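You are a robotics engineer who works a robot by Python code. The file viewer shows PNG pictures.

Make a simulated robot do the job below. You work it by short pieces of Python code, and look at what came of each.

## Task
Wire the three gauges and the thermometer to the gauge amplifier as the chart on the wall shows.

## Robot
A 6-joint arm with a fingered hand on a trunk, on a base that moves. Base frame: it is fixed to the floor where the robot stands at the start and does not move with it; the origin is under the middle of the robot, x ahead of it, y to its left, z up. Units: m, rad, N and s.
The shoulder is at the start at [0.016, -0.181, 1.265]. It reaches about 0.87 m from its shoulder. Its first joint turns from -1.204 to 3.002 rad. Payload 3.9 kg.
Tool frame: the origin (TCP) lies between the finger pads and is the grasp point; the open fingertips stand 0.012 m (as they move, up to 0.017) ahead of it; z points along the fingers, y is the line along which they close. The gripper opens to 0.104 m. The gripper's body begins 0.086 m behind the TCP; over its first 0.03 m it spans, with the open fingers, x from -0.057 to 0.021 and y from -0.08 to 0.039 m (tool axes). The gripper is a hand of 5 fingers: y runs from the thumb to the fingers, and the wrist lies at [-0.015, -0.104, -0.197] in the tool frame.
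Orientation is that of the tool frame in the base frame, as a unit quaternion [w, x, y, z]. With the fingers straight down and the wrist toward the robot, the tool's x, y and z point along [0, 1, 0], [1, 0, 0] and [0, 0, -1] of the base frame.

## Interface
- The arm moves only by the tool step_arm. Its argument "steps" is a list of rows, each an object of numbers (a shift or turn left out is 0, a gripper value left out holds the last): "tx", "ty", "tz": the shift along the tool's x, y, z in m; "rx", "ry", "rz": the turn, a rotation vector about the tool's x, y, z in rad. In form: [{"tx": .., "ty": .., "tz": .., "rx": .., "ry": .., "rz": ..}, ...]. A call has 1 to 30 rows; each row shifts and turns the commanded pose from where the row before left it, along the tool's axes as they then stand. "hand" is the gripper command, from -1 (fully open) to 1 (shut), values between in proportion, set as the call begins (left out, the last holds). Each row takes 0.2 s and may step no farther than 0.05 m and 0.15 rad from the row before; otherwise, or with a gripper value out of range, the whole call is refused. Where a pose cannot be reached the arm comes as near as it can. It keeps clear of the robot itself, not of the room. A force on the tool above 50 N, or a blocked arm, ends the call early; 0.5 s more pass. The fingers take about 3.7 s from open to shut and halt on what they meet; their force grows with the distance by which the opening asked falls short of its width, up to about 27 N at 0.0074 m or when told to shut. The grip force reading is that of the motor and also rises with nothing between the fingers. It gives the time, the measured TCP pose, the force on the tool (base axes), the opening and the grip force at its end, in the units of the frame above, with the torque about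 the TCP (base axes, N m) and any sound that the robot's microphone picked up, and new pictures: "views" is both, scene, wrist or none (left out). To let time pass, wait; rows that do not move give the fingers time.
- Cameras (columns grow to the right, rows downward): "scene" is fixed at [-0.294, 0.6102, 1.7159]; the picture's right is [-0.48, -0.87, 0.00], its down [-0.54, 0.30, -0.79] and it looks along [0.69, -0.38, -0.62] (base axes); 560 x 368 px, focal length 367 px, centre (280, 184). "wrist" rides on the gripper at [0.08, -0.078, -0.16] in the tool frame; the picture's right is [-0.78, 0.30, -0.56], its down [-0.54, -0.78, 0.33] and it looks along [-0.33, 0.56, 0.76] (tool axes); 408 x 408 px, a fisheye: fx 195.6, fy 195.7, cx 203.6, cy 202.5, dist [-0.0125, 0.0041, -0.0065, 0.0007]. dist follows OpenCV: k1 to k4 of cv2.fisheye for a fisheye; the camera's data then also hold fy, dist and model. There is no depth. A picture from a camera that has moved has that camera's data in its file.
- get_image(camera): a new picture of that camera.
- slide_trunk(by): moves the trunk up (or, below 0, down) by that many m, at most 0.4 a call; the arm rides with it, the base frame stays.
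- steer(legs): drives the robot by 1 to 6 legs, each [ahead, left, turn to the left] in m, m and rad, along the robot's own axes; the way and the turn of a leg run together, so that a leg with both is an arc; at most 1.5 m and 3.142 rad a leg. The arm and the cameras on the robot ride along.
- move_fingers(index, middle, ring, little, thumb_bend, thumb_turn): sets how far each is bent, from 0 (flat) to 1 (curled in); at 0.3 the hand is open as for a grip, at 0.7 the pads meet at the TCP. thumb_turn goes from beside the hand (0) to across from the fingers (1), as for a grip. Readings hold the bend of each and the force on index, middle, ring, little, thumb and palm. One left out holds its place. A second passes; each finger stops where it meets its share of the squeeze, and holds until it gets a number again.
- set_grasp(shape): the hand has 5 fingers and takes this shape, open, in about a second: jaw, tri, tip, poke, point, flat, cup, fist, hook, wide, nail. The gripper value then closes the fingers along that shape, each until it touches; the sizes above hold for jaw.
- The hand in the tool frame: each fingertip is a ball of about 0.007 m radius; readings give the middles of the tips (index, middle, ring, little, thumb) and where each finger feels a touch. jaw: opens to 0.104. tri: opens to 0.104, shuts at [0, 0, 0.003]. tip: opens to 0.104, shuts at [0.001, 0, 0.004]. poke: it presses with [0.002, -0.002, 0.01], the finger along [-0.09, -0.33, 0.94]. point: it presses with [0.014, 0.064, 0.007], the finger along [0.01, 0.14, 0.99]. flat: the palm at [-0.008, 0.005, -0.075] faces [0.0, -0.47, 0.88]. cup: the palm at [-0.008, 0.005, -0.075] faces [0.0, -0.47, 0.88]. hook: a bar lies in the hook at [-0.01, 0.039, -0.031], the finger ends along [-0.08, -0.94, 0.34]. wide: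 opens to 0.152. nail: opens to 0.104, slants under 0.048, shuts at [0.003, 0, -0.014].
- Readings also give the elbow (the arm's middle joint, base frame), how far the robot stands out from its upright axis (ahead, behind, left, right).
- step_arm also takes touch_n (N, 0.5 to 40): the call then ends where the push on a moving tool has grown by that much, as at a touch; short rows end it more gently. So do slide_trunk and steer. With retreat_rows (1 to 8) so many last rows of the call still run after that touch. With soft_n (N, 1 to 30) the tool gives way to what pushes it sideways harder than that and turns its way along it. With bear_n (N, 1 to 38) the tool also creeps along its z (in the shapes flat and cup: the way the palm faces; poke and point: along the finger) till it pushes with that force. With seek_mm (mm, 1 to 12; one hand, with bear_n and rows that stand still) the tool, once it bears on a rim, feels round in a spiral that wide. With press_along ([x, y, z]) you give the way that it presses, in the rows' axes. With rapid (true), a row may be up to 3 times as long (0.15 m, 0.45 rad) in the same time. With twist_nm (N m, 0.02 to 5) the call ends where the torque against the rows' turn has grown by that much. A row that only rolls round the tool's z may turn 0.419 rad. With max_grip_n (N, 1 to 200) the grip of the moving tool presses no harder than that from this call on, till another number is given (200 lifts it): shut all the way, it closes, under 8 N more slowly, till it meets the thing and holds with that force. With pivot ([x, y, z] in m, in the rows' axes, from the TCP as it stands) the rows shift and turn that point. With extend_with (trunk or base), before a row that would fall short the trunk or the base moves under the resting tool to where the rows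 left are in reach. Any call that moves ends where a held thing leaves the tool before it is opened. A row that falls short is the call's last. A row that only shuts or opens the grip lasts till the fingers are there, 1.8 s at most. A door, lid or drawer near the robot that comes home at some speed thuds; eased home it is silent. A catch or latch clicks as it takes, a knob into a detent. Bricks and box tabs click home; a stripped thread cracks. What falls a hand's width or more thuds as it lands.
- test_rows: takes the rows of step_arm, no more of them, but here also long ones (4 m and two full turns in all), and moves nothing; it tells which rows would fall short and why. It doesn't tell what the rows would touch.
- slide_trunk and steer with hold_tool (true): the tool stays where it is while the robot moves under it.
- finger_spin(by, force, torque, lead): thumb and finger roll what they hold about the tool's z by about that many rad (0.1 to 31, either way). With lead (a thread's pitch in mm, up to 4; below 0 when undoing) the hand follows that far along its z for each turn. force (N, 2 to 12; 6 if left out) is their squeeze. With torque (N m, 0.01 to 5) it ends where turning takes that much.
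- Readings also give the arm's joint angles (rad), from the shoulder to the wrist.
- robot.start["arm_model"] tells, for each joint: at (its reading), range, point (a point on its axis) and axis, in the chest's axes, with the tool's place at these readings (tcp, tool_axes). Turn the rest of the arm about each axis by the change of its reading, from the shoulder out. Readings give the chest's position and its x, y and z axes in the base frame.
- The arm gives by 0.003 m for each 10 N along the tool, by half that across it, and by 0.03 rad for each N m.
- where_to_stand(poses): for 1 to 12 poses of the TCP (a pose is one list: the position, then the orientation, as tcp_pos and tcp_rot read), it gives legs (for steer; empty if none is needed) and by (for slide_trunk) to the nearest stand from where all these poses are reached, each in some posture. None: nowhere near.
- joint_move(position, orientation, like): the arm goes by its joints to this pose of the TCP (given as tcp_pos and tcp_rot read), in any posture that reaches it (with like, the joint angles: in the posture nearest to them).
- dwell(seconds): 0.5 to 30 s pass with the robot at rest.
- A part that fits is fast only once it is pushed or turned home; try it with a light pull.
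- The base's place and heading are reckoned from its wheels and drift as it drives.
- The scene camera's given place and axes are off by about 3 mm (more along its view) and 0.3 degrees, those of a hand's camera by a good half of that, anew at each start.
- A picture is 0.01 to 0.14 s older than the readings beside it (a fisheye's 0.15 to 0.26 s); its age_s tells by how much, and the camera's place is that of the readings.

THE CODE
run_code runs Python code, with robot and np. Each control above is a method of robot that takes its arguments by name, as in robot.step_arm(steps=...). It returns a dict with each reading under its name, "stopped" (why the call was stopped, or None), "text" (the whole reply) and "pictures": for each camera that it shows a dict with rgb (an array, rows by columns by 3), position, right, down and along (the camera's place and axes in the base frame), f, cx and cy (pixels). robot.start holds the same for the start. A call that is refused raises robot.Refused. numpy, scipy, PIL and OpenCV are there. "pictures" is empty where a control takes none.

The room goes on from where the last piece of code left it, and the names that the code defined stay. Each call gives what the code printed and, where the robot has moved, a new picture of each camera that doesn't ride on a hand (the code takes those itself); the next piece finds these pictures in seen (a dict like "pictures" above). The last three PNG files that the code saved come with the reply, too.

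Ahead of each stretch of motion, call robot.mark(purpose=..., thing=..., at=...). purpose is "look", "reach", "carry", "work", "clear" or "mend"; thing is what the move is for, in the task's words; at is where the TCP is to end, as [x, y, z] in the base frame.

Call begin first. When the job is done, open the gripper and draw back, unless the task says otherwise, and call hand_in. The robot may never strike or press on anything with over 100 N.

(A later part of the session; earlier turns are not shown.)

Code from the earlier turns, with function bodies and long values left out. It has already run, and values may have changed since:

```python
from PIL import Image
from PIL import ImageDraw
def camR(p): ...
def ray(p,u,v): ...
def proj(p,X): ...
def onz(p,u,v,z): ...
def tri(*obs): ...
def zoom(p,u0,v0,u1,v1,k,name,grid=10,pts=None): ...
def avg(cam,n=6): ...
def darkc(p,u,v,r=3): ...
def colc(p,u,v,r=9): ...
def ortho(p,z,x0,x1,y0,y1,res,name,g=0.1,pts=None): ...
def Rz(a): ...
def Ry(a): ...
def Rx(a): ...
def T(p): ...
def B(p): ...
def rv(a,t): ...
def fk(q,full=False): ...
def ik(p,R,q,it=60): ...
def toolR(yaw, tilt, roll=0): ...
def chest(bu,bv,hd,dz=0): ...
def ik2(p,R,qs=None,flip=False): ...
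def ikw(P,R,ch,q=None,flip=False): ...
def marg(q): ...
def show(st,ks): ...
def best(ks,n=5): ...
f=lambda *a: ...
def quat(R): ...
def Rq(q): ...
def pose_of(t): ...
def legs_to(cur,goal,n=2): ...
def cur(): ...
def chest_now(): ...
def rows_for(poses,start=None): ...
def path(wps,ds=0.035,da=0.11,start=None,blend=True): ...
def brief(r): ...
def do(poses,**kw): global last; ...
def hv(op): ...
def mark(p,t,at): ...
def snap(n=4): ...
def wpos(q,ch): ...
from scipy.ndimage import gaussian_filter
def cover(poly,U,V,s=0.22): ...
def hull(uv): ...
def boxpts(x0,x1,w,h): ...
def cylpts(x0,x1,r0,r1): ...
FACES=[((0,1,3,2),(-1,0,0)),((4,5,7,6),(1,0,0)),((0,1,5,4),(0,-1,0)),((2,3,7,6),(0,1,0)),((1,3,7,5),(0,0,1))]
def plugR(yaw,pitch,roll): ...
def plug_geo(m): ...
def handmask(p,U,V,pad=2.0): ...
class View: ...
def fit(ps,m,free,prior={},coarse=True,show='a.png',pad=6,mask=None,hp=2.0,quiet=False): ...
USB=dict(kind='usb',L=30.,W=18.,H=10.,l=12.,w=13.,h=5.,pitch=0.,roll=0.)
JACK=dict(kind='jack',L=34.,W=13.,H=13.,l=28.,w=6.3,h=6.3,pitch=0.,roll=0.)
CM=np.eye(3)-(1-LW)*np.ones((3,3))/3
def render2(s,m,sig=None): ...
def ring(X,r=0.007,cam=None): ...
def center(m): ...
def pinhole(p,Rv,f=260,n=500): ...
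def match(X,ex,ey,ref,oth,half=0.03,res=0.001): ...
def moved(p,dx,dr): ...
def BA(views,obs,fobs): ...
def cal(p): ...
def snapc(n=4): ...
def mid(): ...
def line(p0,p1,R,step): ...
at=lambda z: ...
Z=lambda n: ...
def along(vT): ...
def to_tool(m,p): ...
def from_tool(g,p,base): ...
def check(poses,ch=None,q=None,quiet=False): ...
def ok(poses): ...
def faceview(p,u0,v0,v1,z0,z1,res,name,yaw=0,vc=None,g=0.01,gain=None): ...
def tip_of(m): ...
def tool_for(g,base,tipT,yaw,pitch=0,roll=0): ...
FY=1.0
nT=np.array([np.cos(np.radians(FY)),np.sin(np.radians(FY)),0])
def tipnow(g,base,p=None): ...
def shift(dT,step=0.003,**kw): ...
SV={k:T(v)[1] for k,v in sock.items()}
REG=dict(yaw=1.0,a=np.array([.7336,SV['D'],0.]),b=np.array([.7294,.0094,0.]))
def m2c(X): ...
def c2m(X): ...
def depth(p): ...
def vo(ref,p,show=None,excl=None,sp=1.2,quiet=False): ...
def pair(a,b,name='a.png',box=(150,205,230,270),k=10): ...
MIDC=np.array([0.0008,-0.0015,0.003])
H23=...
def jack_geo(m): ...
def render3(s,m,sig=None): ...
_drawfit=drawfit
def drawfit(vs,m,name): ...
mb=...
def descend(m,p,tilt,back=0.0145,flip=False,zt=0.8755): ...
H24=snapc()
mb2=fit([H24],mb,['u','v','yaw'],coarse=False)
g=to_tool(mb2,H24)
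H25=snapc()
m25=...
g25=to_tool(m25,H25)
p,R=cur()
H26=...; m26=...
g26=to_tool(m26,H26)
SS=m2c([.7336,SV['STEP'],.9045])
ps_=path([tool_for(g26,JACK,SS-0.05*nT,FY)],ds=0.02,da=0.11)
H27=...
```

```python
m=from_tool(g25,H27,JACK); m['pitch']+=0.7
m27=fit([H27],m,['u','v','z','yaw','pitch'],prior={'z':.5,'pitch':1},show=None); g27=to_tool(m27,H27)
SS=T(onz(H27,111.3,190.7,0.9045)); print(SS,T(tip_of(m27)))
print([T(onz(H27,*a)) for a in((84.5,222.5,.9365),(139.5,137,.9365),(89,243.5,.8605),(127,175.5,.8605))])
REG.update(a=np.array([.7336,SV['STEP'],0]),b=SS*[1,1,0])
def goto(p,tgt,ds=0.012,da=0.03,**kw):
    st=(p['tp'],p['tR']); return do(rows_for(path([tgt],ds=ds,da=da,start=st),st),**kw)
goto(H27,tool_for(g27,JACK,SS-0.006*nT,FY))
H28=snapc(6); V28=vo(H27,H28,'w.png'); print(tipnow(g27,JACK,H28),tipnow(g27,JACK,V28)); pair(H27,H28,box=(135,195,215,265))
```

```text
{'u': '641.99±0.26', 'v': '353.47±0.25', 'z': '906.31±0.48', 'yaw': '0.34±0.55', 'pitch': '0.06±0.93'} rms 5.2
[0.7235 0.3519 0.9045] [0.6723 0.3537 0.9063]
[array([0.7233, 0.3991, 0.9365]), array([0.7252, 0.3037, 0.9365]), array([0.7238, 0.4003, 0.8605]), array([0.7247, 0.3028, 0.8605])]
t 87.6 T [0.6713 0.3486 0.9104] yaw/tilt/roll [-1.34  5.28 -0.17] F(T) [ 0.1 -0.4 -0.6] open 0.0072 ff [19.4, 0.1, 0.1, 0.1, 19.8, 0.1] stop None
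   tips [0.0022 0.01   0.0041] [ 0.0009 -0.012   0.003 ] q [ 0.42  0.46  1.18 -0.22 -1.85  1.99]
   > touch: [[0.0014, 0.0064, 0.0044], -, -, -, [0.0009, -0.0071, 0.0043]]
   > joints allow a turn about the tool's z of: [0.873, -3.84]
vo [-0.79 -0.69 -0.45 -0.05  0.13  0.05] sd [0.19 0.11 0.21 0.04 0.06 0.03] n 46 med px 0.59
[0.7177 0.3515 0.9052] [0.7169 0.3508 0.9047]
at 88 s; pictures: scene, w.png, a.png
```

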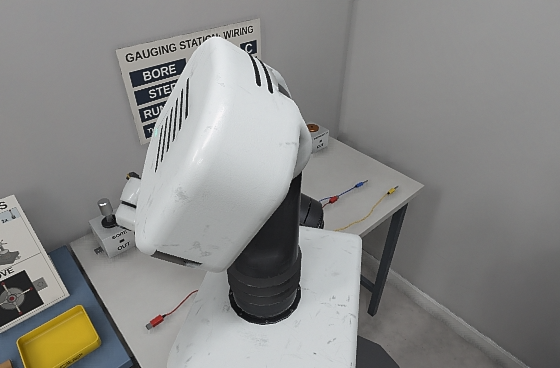

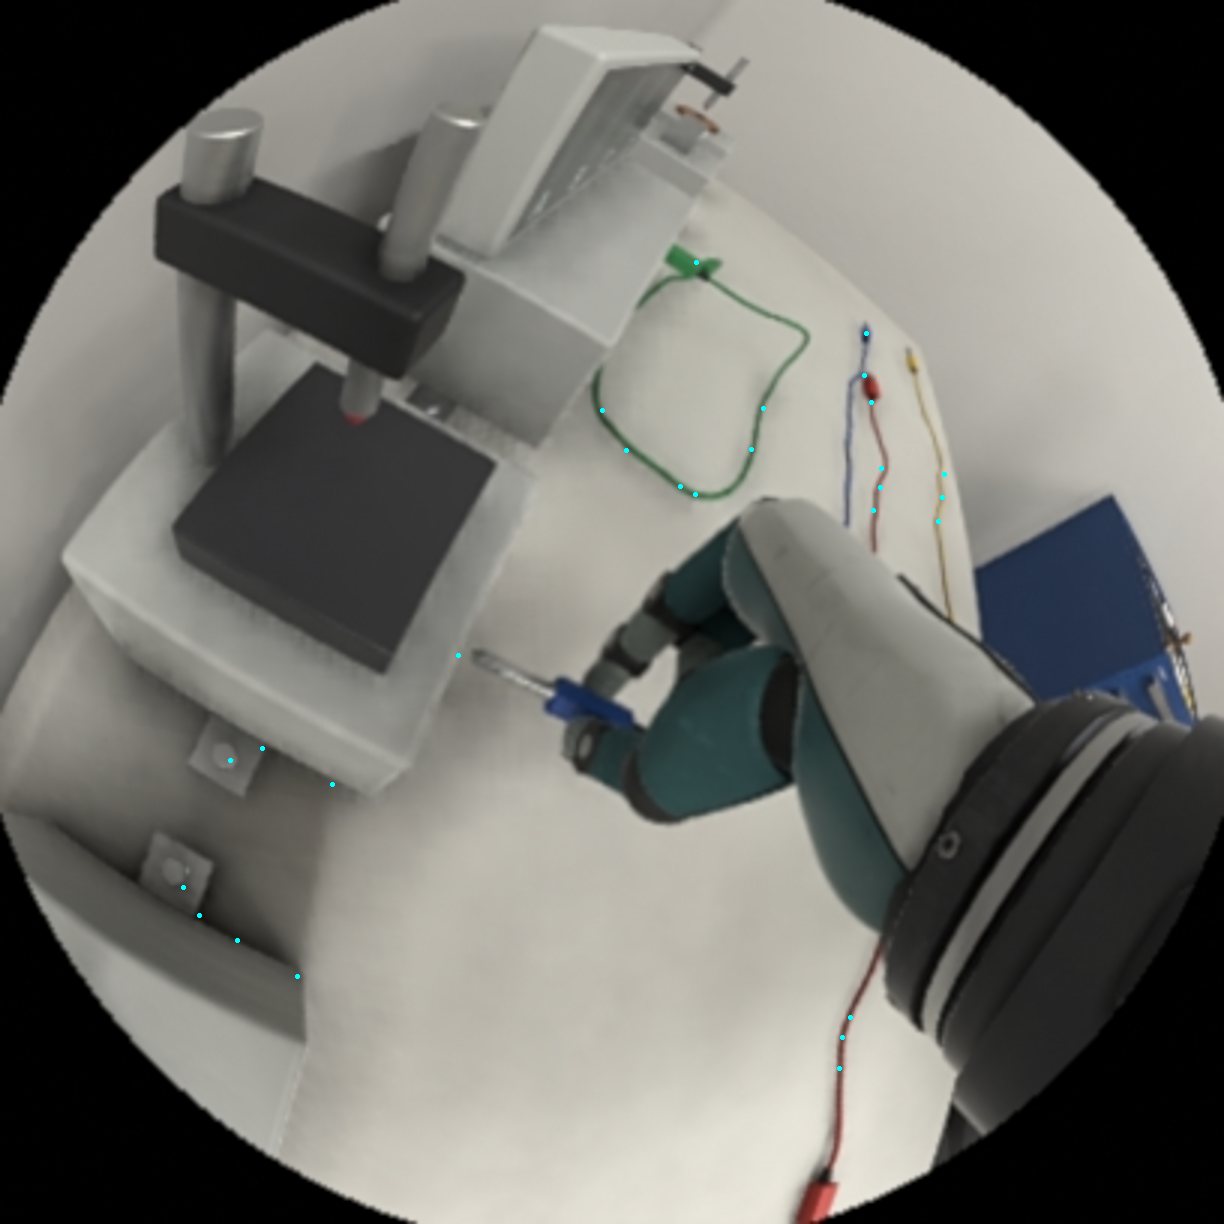

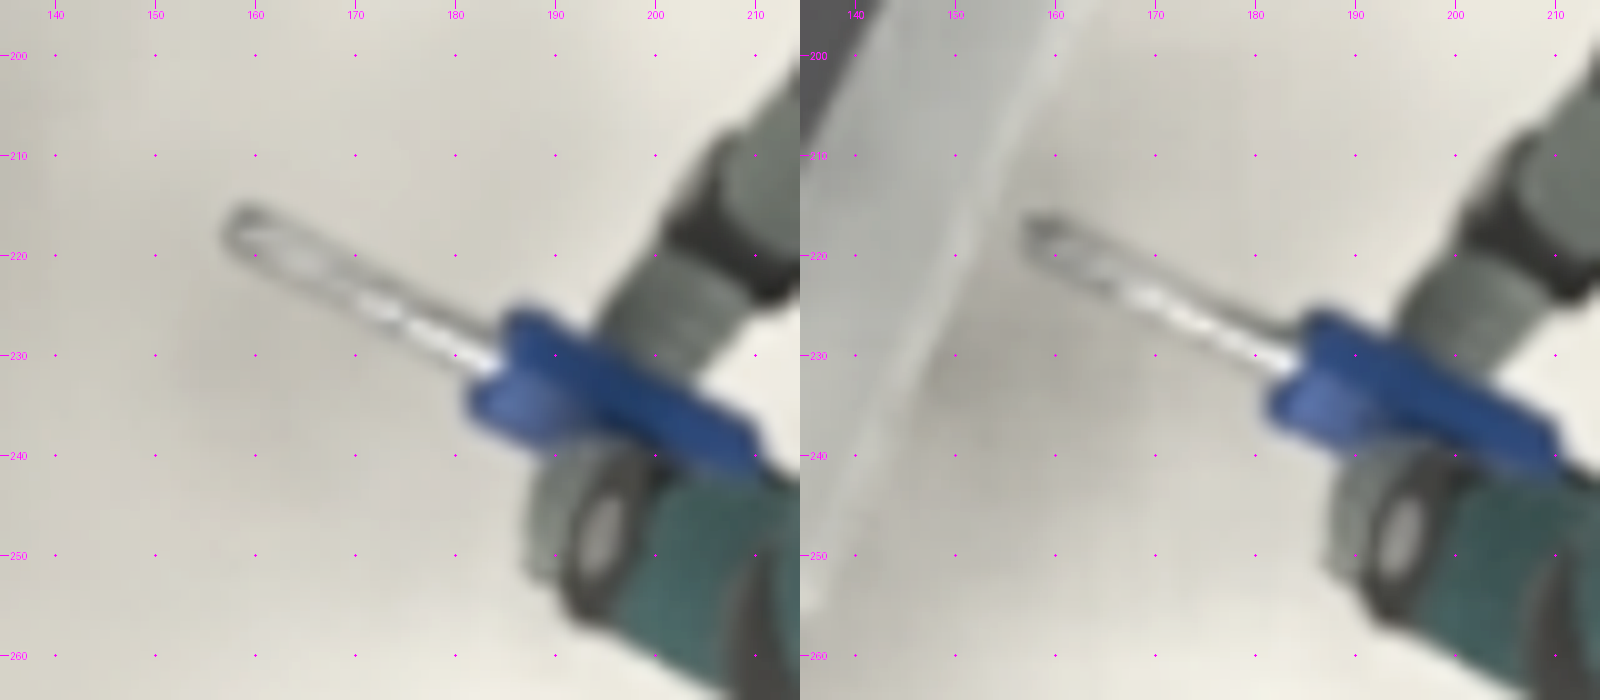

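```python
mark('work','blue lead into STEP gauge',cur()[0]+B(nT)*0.037)
P,R=cur(); d=SS-0.002*nT-tipnow(g27,JACK,V28)-[0,0.0006,0]; P1=P+B(d)
do(line(P,P1,R,0.0016)+line(P1,P1+B(nT)*0.008,R,0.001)+line(P1+B(nT)*0.008,P1+B(nT)*0.024,R,0.002),touch_n=3.5)
H29=snapc(); V29=vo(V28,H29); print(tipnow(g27,JACK,H29),tipnow(g27,JACK,V29)); pair(H28,H29,box=(145,200,225,265))
```

```text
t 91.5 T [0.6905 0.3494 0.911 ] yaw/tilt/roll [-1.34  5.28 -0.17] F(T) [-2.2 -0.3  0.2] open 0.0073 ff [19.4, 0.0, 0.1, 0.0, 20.4, 0.0] stop stopped in row 17: the force on the tool changed by as much as was asked; the commanded pose now lies on the row's line, as far along as the tool got
   tips [0.0015 0.0096 0.0037] [-0.0001 -0.0119  0.0015] q [ 0.5   0.45  1.05 -0.24 -1.79  1.97]
   > touch: [[0.0009, 0.0062, 0.0043], -, -, -, [0.0, -0.0069, 0.0035]]
   > joints allow a turn about the tool's z of: [0.698, -3.491]
   > stopped in row 17: the force on the tool changed by as much as was asked; the commanded pose now lies on the row's line, as far along as the tool got
vo [-0.78 -1.13 -0.14 -0.19 -0.01  0.09] sd [0.14 0.09 0.26 0.04 0.07 0.03] n 45 med px 0.35
[0.7366 0.3521 0.905 ] [0.7359 0.351  0.9048]
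at 91 s; pictures: scene, a.png
```

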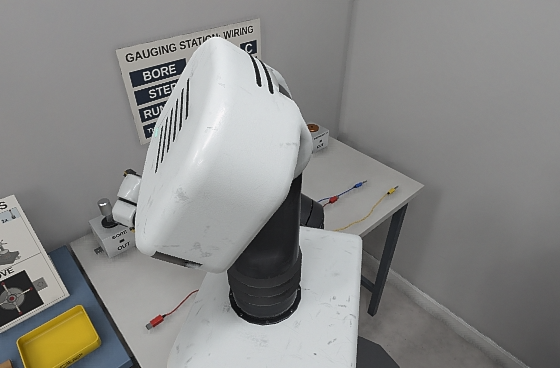

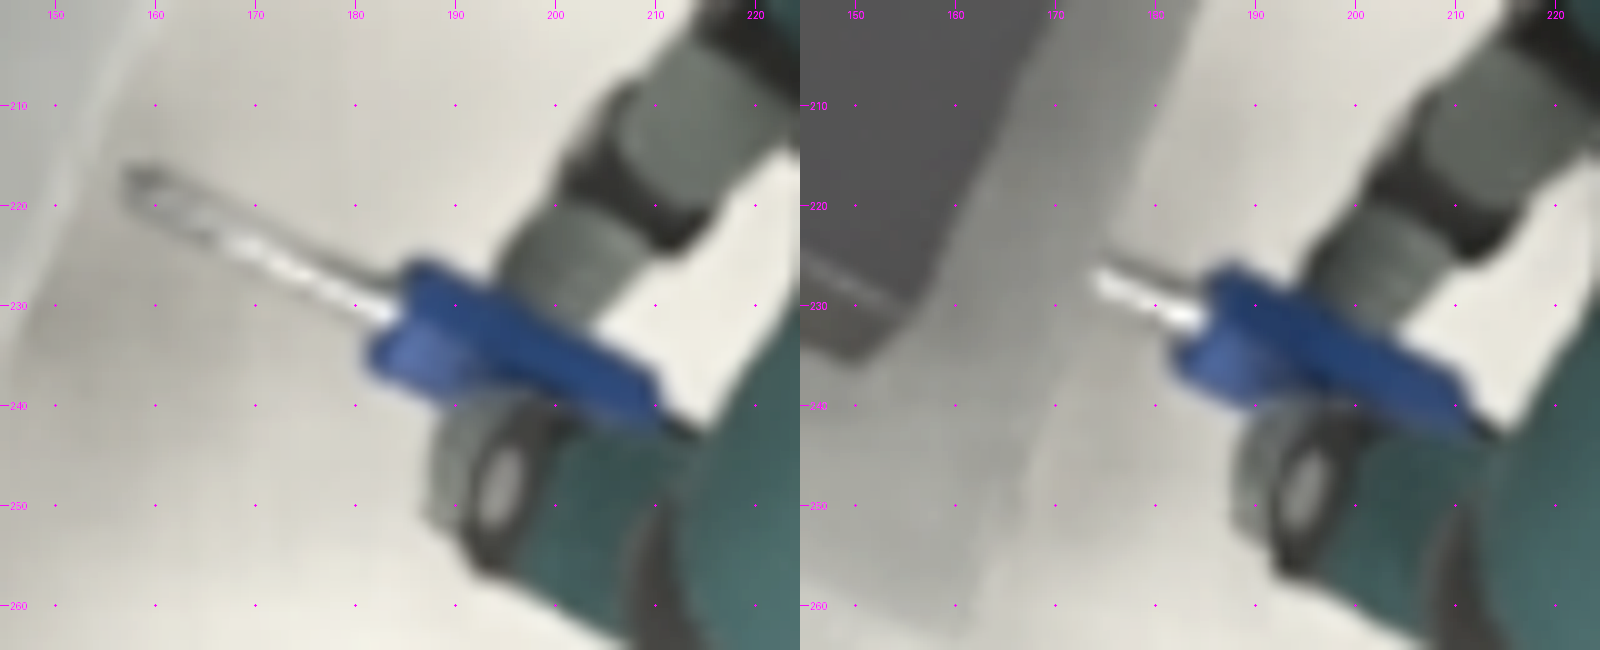

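```python
P,R=cur()
do(rows_for(line(P,P+B(nT)*0.028+B([0,0.0006,0]),R,0.0014))+Z(2),touch_n=14)
H30=snapc(); V30=vo(V29,H30); print(tipnow(g27,JACK,H30),tipnow(g27,JACK,V30)); pair(H29,H30,box=(145,200,225,265))
```

```text
t 96.5 T [0.7098 0.3514 0.9093] yaw/tilt/roll [-1.58  4.46 -0.31] F(T) [-9.6  1.2  2.2] open 0.0075 ff [19.3, 0.1, 0.1, 0.1, 21.0, 0.0] stop stopped in row 23: the force on the tool changed by as much as was asked; the commanded pose now lies on the row's line, as far along as the tool got
   tips [0.0015 0.0096 0.0037] [ 0.0003 -0.0121  0.0032] q [ 0.62  0.44  0.87 -0.27 -1.71  1.96]
   > mean force: [-15.42, -1.45, 2.54]
   > touch: [[0.0008, 0.0063, 0.0043], -, -, -, [0.0005, -0.0068, 0.0045]]
   > joints allow a turn about the tool's z of: [0.349, -3.142]
   > heard: snap
   > stopped in row 23: the force on the tool changed by as much as was asked; the commanded pose now lies on the row's line, as far along as the tool got
vo [-0.52 -1.45 -0.42 -0.02  0.03  0.06] sd [0.18 0.12 0.35 0.08 0.08 0.07] n 25 med px 0.38
[0.7555 0.353  0.9037] [0.755  0.3516 0.9033]
at 97 s; pictures: scene, a.png
```

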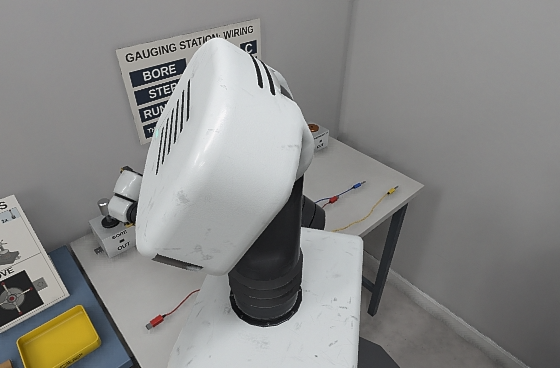

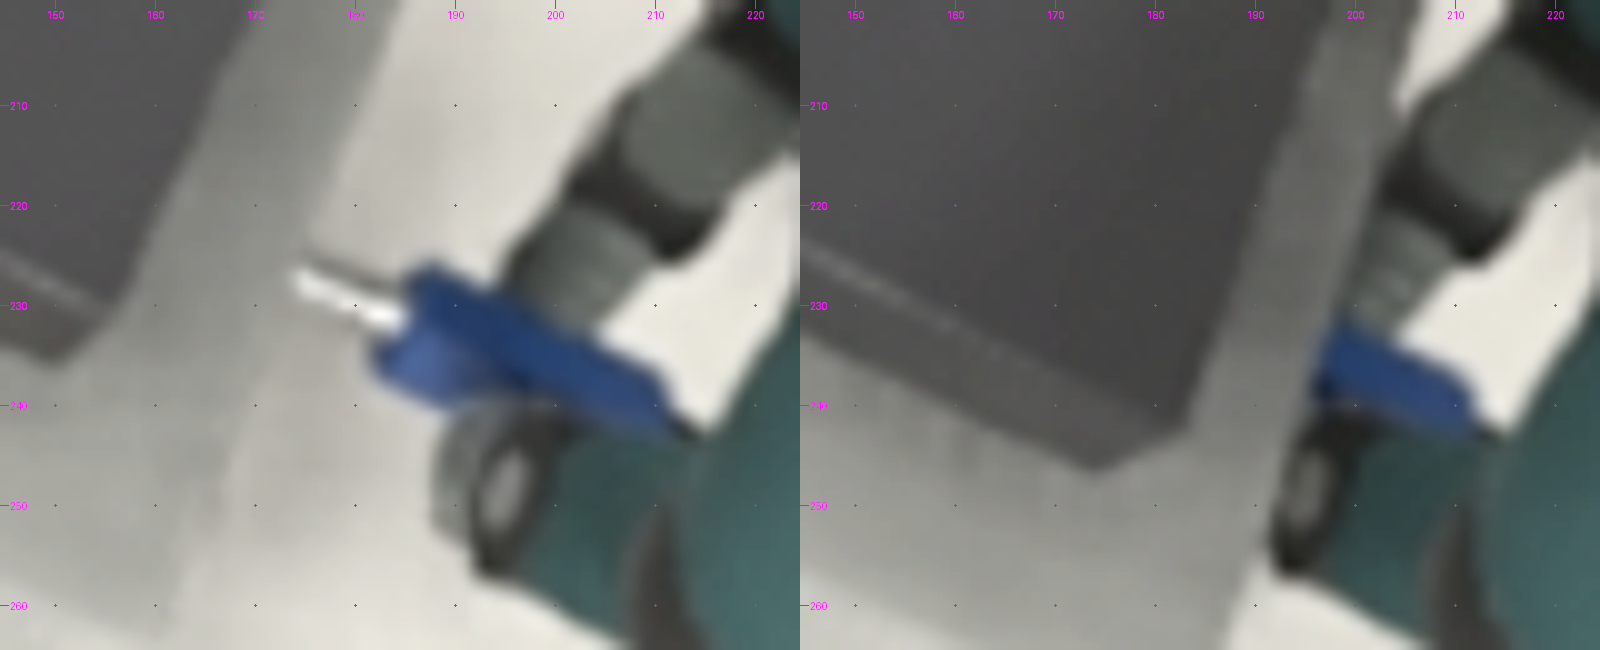

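```python
P,R=cur(); do(rows_for(line(P,P-B(nT)*0.006,R,0.002))+Z(3))
H31=snapc(); V31=vo(V30,H31); print(tipnow(g27,JACK,V31)); pair(H30,H31,box=(145,200,225,265))
```

```text
t 97.8 T [0.7086 0.3505 0.9093] yaw/tilt/roll [-1.23  4.94 -0.14] F(T) [ 2.4 -0.3  1.4] open 0.0075 ff [20.2, 0.0, 0.0, 0.0, 21.0, 0.0] stop None
   tips [0.0015 0.0096 0.0037] [ 0.002  -0.0123  0.0027] q [ 0.59  0.45  0.92 -0.26 -1.73  1.96]
   > mean force: [1.48, 0.87, 2.25]
   > touch: [[0.001, 0.0057, 0.0034], -, -, -, [0.0022, -0.0085, 0.0042]]
   > joints allow a turn about the tool's z of: [0.349, -3.316]
vo [-0.52 -0.08  0.3  -0.13  0.13 -0.04] sd [0.15 0.11 0.23 0.08 0.06 0.06] n 40 med px 0.42
[0.7531 0.3521 0.9036]
at 98 s; pictures: scene, a.png
```

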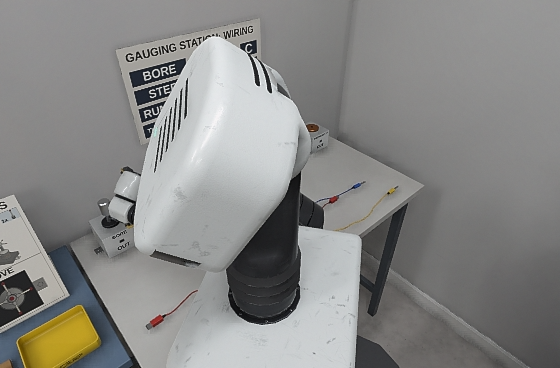

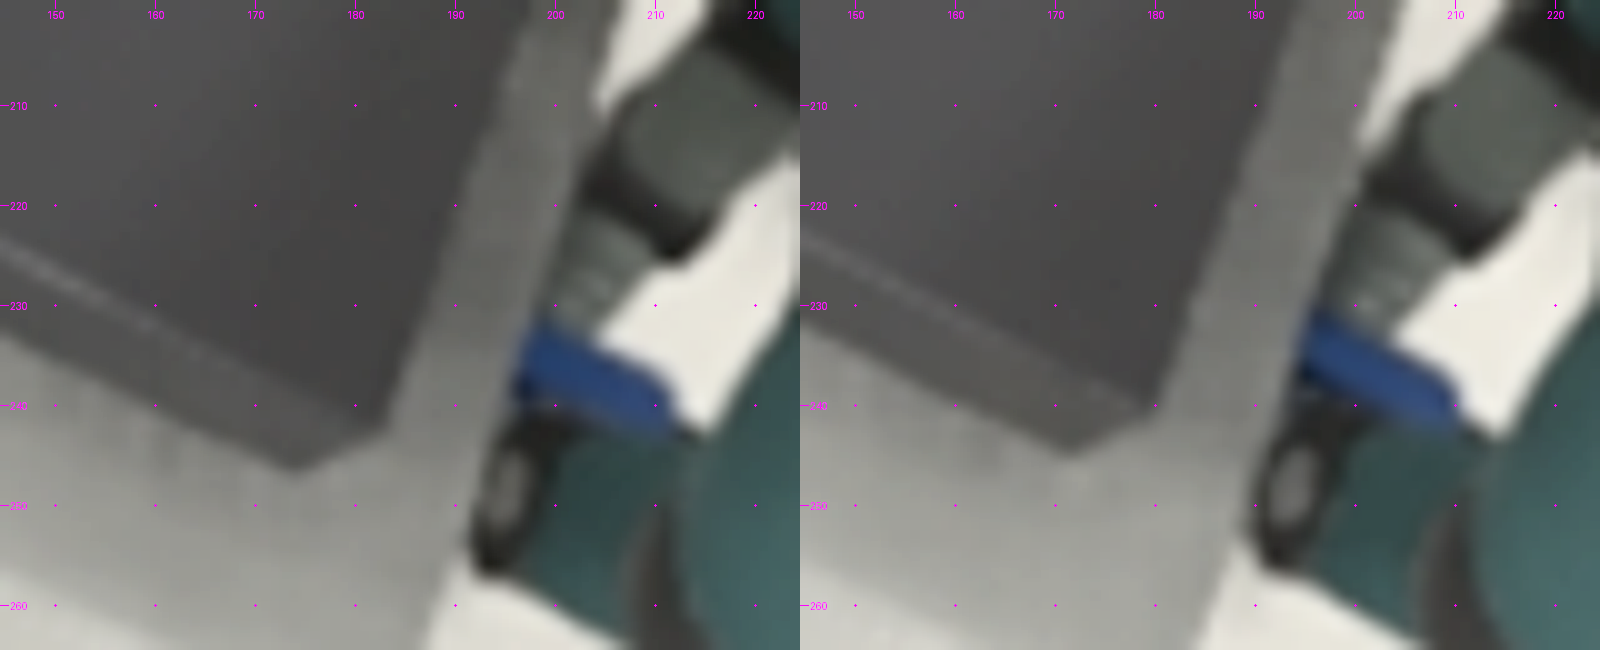

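```python
P,R=cur(); mark('clear','blue lead',B([.655,.385,.93]))
do(Z(1),hand=hv(0.030))
P,R=cur(); ps_=path([(P+B([-0.014,0,0.02]),R),(B([.655,.385,.932]),toolR(12,13))],ds=0.02)
if ok(ps_):
    do(ps_); H32=snapc(4); c=proj(H32,B(SS)).astype(int); zoom(H32,c[0]-30,c[1]-30,c[0]+50,c[1]+40,12,'a.png')
    mark('reach','red lead',B([.438,.556,.873]))
    for tl in (20,22,24):
        ps_=path([(B([.56,.47,.928]),toolR(60,18)),(B([.44,.555,.903]),toolR(95,tl))],ds=0.04,da=0.12)
        if ok(ps_+[(B([.437,.557,.871]),toolR(96,tl))]):
            do(ps_); H33=snapc()
            mr=fit([H33],dict(USB,u=436.5,v=571,z=865.3,yaw=95),['u','v','yaw','L','W','H','l','w'],prior={'H':2,'L':2,'l':2,'w':1},show='b.png')
            zoom(H33,130,170,270,310,8,'c.png'); break
```

```text
t 100.2 T [0.7044 0.3511 0.9106] yaw/tilt/roll [-1.58  4.7  -0.22] F(T) [ 0.5  0.1 -0.6] open 0.0304 ff [0.0, 0.0, 0.0, 0.0, 0.0, 0.1] stop None
   tips [-0.0001  0.0224  0.0036] [ 0.0001 -0.0233  0.0022] q [ 0.58  0.45  0.93 -0.26 -1.74  1.96]
   > mean force: [0.67, 0.01, 0.46]
   > joints allow a turn about the tool's z of: [0.524, -3.316]
err 0.0001 min [ 0.25  0.44  0.94 -0.26 -1.83  1.91] max [ 0.57  0.47  1.5  -0.23 -1.75  1.96] end [ 0.25  0.44  1.5  -0.26 -1.78  1.91] step 0.15
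every row is in reach
t 102.4 T [0.6579 0.3847 0.9313] yaw/tilt/roll [12.13 12.93 -0.  ] F(T) [-0.5  0.2 -0.2] open 0.0304 ff [0.0, 0.0, 0.0, 0.0, 0.0, 0.0] stop None
   tips [-0.0001  0.0224  0.0036] [ 0.0001 -0.0233  0.0022] q [ 0.25  0.43  1.5  -0.27 -1.79  1.91]
   > joints allow a turn about the tool's z of: [0.524, -2.094]
err 0.0000 min [-0.4   0.08  1.53 -0.26 -1.77  0.73] max [ 0.23  0.44  2.24 -0.05 -1.03  1.89] end [-0.4   0.08  2.14 -0.05 -1.03  0.73] step 0.14
every row is in reach
t 106.3 T [0.4383 0.5555 0.8999] yaw/tilt/roll [94.8  19.9  -0.23] F(T) [-0.8 -0.3  0. ] open 0.0304 ff [0.0, 0.0, 0.1, 0.0, 0.1, 0.0] stop None
   tips [-0.0001  0.0224  0.0036] [ 0.0001 -0.0233  0.0022] q [-0.38  0.06  2.24 -0.08 -1.14  0.73]
   > joints allow a turn about the tool's z of: [0.0, -2.793]
{'u': '436.00±0.21', 'v': '571.75±0.18', 'yaw': '92.71±0.67', 'L': '29.22±0.32', 'W': '14.64±0.60', 'H': '8.64±1.46', 'l': '12.38±0.55', 'w': '11.99±0.75'} rms 2.9
at 106 s; pictures: scene, a.png, b.png, c.png
```

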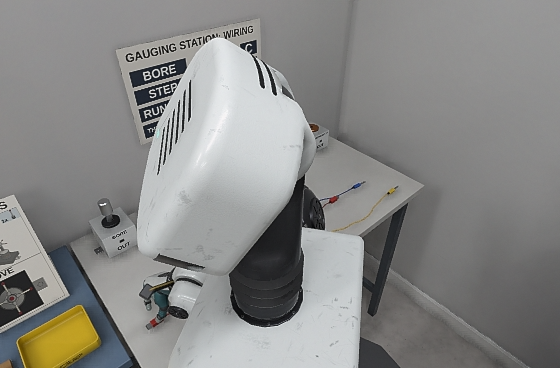

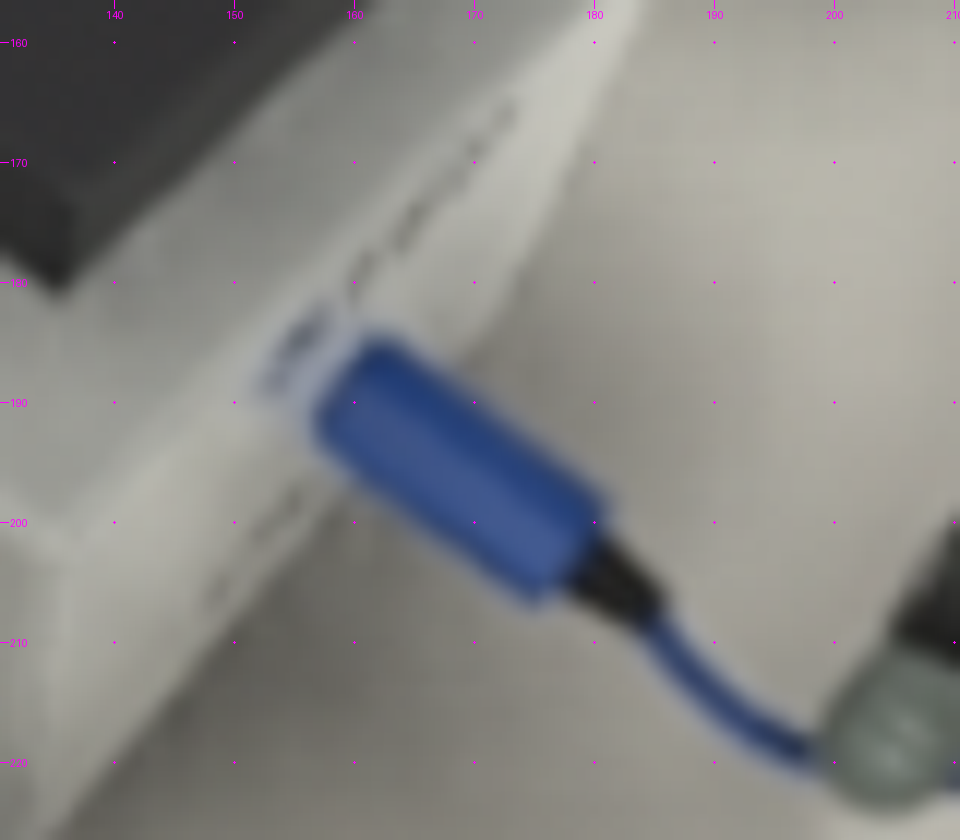

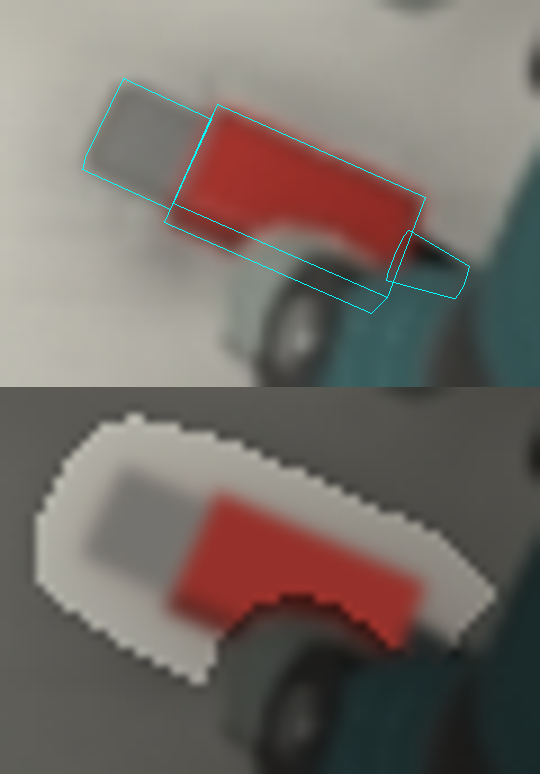

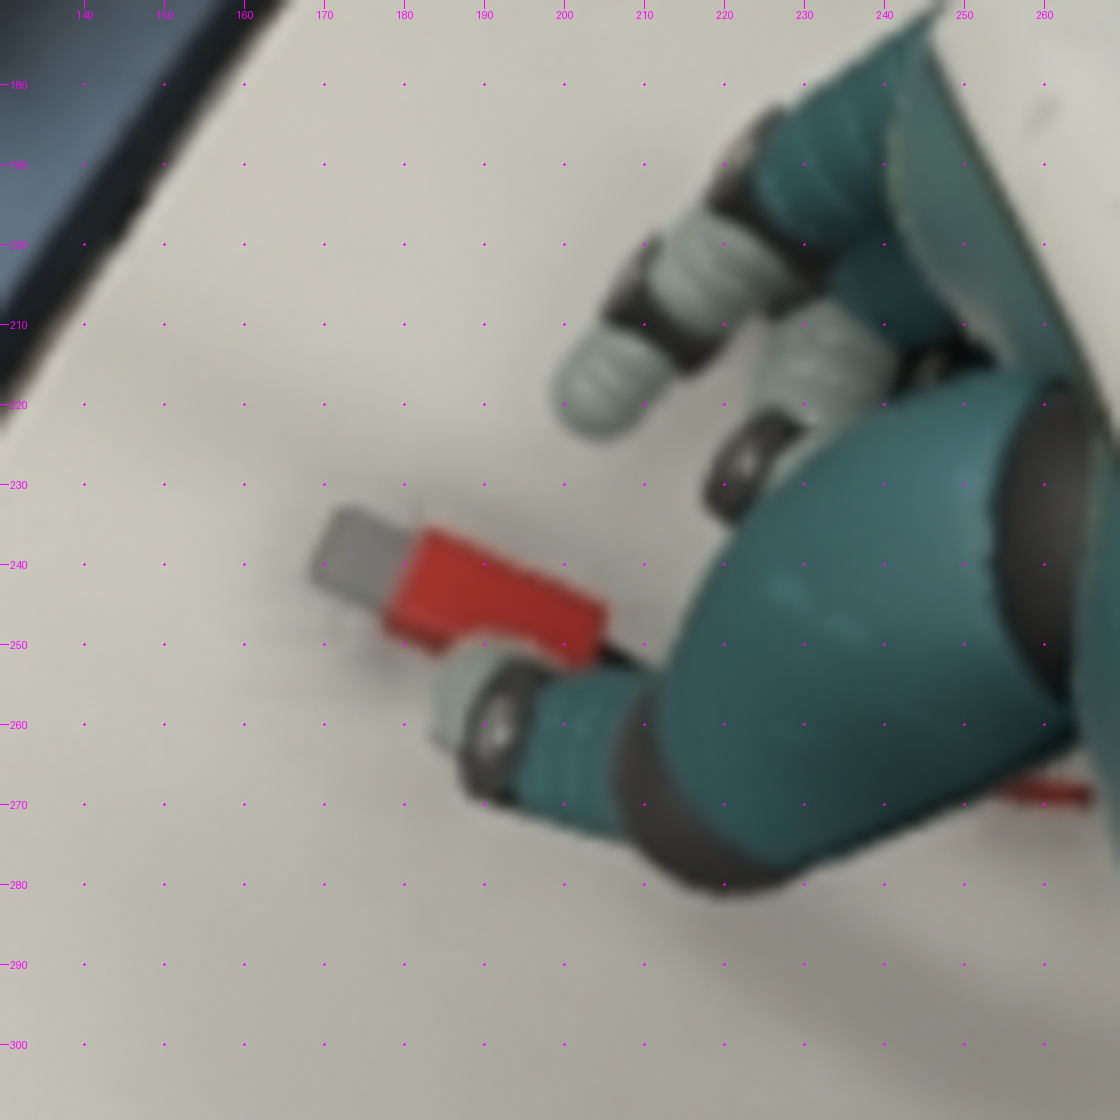

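```python
USB.update(L=29.3,W=14.6,H=8.8,l=12.4,w=12)
descend(mr,H33,20.5,back=0.015,zt=0.874)
H34=snapc(); mm=fit([H34],{**mr,**USB},['u','v','yaw'],coarse=False,show=None); g=to_tool(mm,H34); c=g[0]-g[1][:,0]*0.015; print('centre in tool',c,g[1][:,0])
if abs(c[1]+0.0015)<0.003 and H34['tp'][2]<0.876:
    do(Z(5),hand=1.0,bear_n=4,press_along=along([0,0,-1]),max_grip_n=15)
    H35=snapc(); m35=fit([H35],mm,['u','v','z','yaw','pitch','roll'],prior={'z':.5,'pitch':1.5,'roll':2},coarse=False,show=None); g35=to_tool(m35,H35)
    pair(H34,H35)
```

```text
err 0.0001 min [-0.4   0.06  2.13 -0.1  -1.13  0.75] max [-0.38  0.08  2.22 -0.06 -1.02  0.78] end [-0.4   0.06  2.13 -0.1  -1.02  0.78] step 0.02
every row is in reach
t 109.5 T [0.4388 0.5547 0.8728] yaw/tilt/roll [93.09 20.32  0.1 ] F(T) [-0.3  0.3  0.1] open 0.0305 ff [0.1, 0.0, 0.0, 0.0, 0.5, 0.1] stop stopped in row 13: the force on the tool changed by as much as was asked; the commanded pose now lies on the row's line, as far along as the tool got
   tips [-0.0001  0.0224  0.0036] [ 0.0001 -0.0233  0.0022] q [-0.39  0.05  2.15 -0.1  -1.04  0.77]
   > touch: [-, -, -, -, [-0.0063, -0.0248, 0.0123]]
   > joints allow a turn about the tool's z of: [0.0, -2.967]
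   > stopped in row 13: the force on the tool changed by as much as was asked; the commanded pose now lies on the row's line, as far along as the tool got
{'u': '436.67±0.15', 'v': '571.71±0.10', 'yaw': '92.68±0.48'} rms 4.4
centre in tool [-0.0007 -0.0011  0.0079] [0.9373 0.008  0.3485]
t 112.0 T [0.4386 0.5533 0.8724] yaw/tilt/roll [93.11 20.39  0.  ] F(T) [-0.5 -0.8  5.3] open 0.0102 ff [15.1, 0.1, 0.0, 0.1, 18.4, 0.0] stop None
   tips [0.0018 0.011  0.0039] [ 0.0004 -0.0133  0.0023] q [-0.4   0.05  2.14 -0.1  -1.04  0.77]
   > mean force: [-0.22, -0.51, 3.84]
   > touch: [[0.001, 0.0066, 0.0045], -, -, -, [-0.001, -0.009, 0.0039]]
   > joints allow a turn about the tool's z of: [0.0, -2.967]
{'u': '436.56±0.28', 'v': '570.49±0.12', 'z': '865.16±0.47', 'yaw': '97.57±0.85', 'pitch': '-1.29±1.37', 'roll': '1.98±1.77'} rms 5.7
at 112 s; pictures: scene, a.png
```

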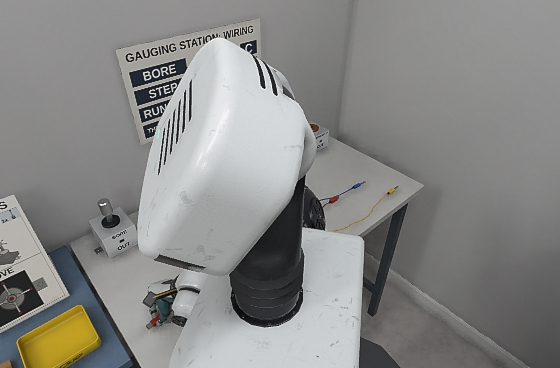

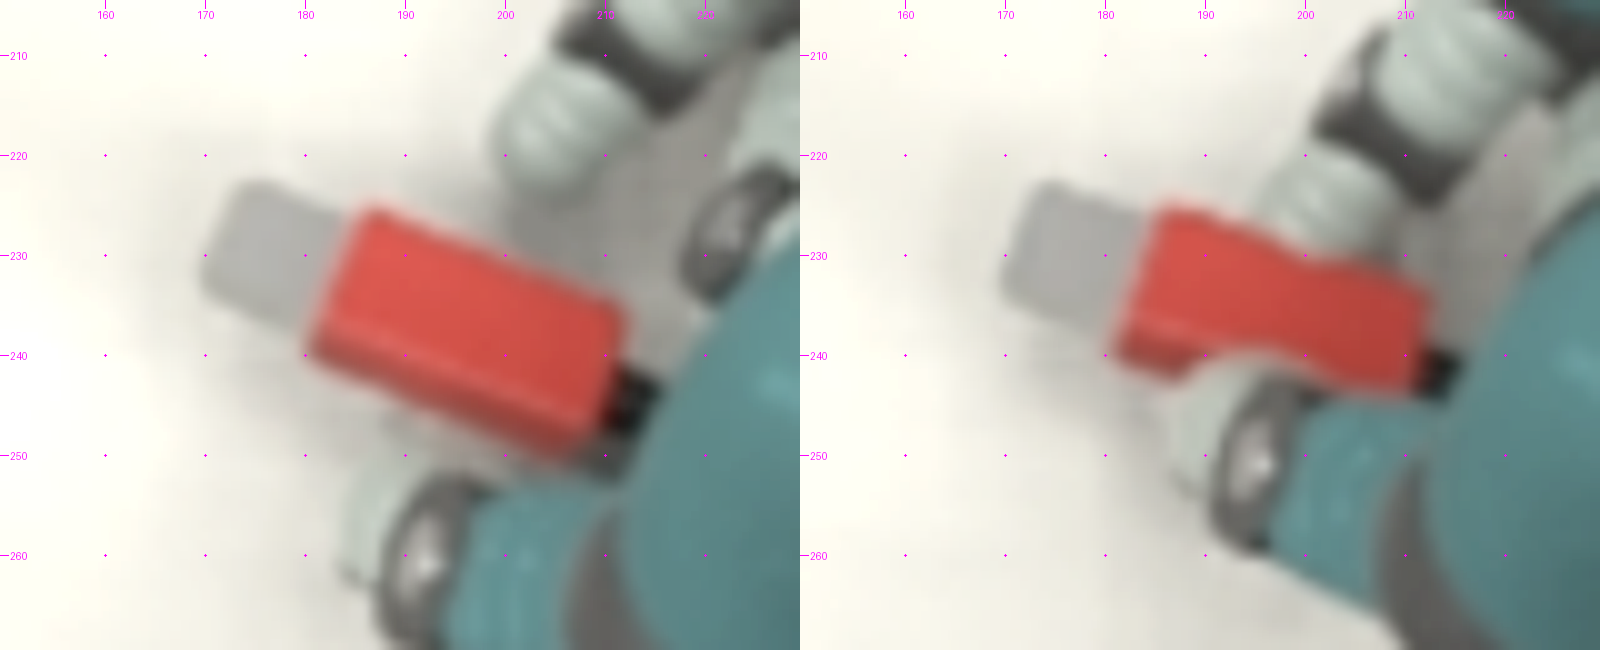

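```python
SB=m2c([.7336,SV['BORE'],.9045]);print(SB)
mark('carry','red lead',B(SB+[-.017,0,.007]))
P,R=cur(); ps_=line(P,P+[0,0,.012],R,0.006); ps_+=path([(B([.47,.55,.908]),toolR(82,20.4)),(B([.58,.53,.915]),toolR(35,20.4)),(B([.655,SB[1]-.002,.911]),toolR(-0.5,20))],ds=0.03,da=0.11,start=ps_[-1])
if ok(ps_+[(B([.715,SB[1],.911]),toolR(-0.5,19,-5))]):
    do(ps_,hand=1.0,max_grip_n=19); H36=snapc(6); m=from_tool(g35,H36,USB); print({k:round(float(m[k]),1) for k in('u','v','z','yaw','pitch','roll')})
    m36=fit([H36],m,['u','v','z','yaw','pitch','roll'],prior={'z':.7,'pitch':4,'roll':8},show='b.png'); pair(H35,H36)
    zoom(H36,80,140,230,290,7,'c.png',pts=[proj(H36,B(SB))])
```

```text
[0.7205 0.5231 0.9045]
err 0.0001 min [-0.4   0.02  0.58 -0.7  -1.74  0.78] max [ 0.8   0.11  2.18 -0.08 -1.05  2.31] end [ 0.8   0.11  0.58 -0.7  -1.57  2.31] step 0.53
would fall short: row 8, 9, 10, 11, 12, 13, 14, 15, 16, 17, 18, 19, 20 (row 8: the arm would meet the robot's body; short by 0.009 m and 0.07 rad; another posture of the arm reaches the last pose; with extend_with the robot looks for a place from which the rows are in reach)
at 112 s; pictures: scene
```

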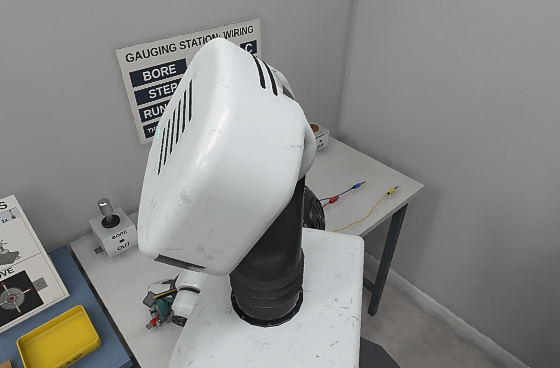

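```python
def mk(v1,v2,uf):
    P,R=cur(); ps_=line(P,P+[0,0,.012],R,0.006); return ps_+path([(B([.48,v1,.906]),toolR(84,20.4)),(B([.60,v2,.915]),toolR(42,20.4)),(B([uf,SB[1]-.002,.911]),toolR(-0.5,20))],ds=0.03,da=0.11,start=ps_[-1])
for a in ((.54,.515,.655),(.535,.50,.665)):
    ok(mk(*a)+[(B([.69,SB[1],.911]),toolR(-0.5,19,-5)),(B([.715,SB[1],.911]),toolR(-0.5,19,-5))])
```

```text
err 0.0001 min [-0.4   0.07  0.58 -0.7  -1.74  0.78] max [ 0.8   0.16  2.18 -0.08 -1.05  2.31] end [ 0.8   0.11  0.58 -0.7  -1.57  2.31] step 0.32
every row is in reach
err 0.0001 min [-0.4   0.07  0.58 -0.7  -1.71  0.78] max [ 0.8   0.19  2.18 -0.08 -1.05  2.31] end [ 0.8   0.11  0.58 -0.7  -1.57  2.31] step 0.27
every row is in reach
at 112 s; pictures: scene
```

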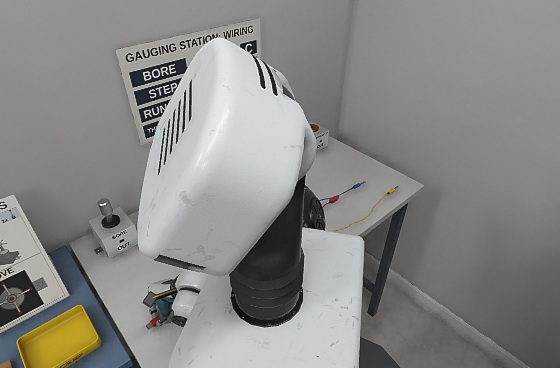

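```python
do(mk(.538,.51,.658),hand=1.0,max_grip_n=19); H36=snapc(6); m=from_tool(g35,H36,USB); print({k:round(float(m[k]),1) for k in('u','v','z','yaw','pitch','roll')})
m36=fit([H36],m,['u','v','z','yaw','pitch','roll'],prior={'z':.7,'pitch':4,'roll':8},show='b.png'); pair(H35,H36)
zoom(H36,80,140,230,290,7,'c.png',pts=[proj(H36,B(SB))])
```

```text
t 116.5 T [0.6599 0.523  0.9091] yaw/tilt/roll [-0.64 19.92  0.13] F(T) [-0.1  0.2 -0.6] open 0.0094 ff [8.1, 0.0, 0.0, 0.0, 8.1, 0.0] stop None
   tips [0.0008 0.0118 0.0041] [ 0.0014 -0.0135  0.0032] q [ 0.52  0.08  1.1  -0.65 -1.74  2.23]
   > touch: [[0.0012, 0.0069, 0.0043], -, -, -, [0.0001, -0.0074, 0.0031]]
   > joints allow a turn about the tool's z of: [0.873, -5.061]
{'u': 676.9, 'v': 524.3, 'z': 900.5, 'yaw': 3.8, 'pitch': -1.8, 'roll': 2.1}
{'u': '676.84±0.17', 'v': '522.98±0.35', 'z': '900.27±0.65', 'yaw': '-3.45±1.03', 'pitch': '-3.59±2.14', 'roll': '10.06±5.46'} rms 6.8
at 117 s; pictures: scene, b.png, a.png, c.png
```

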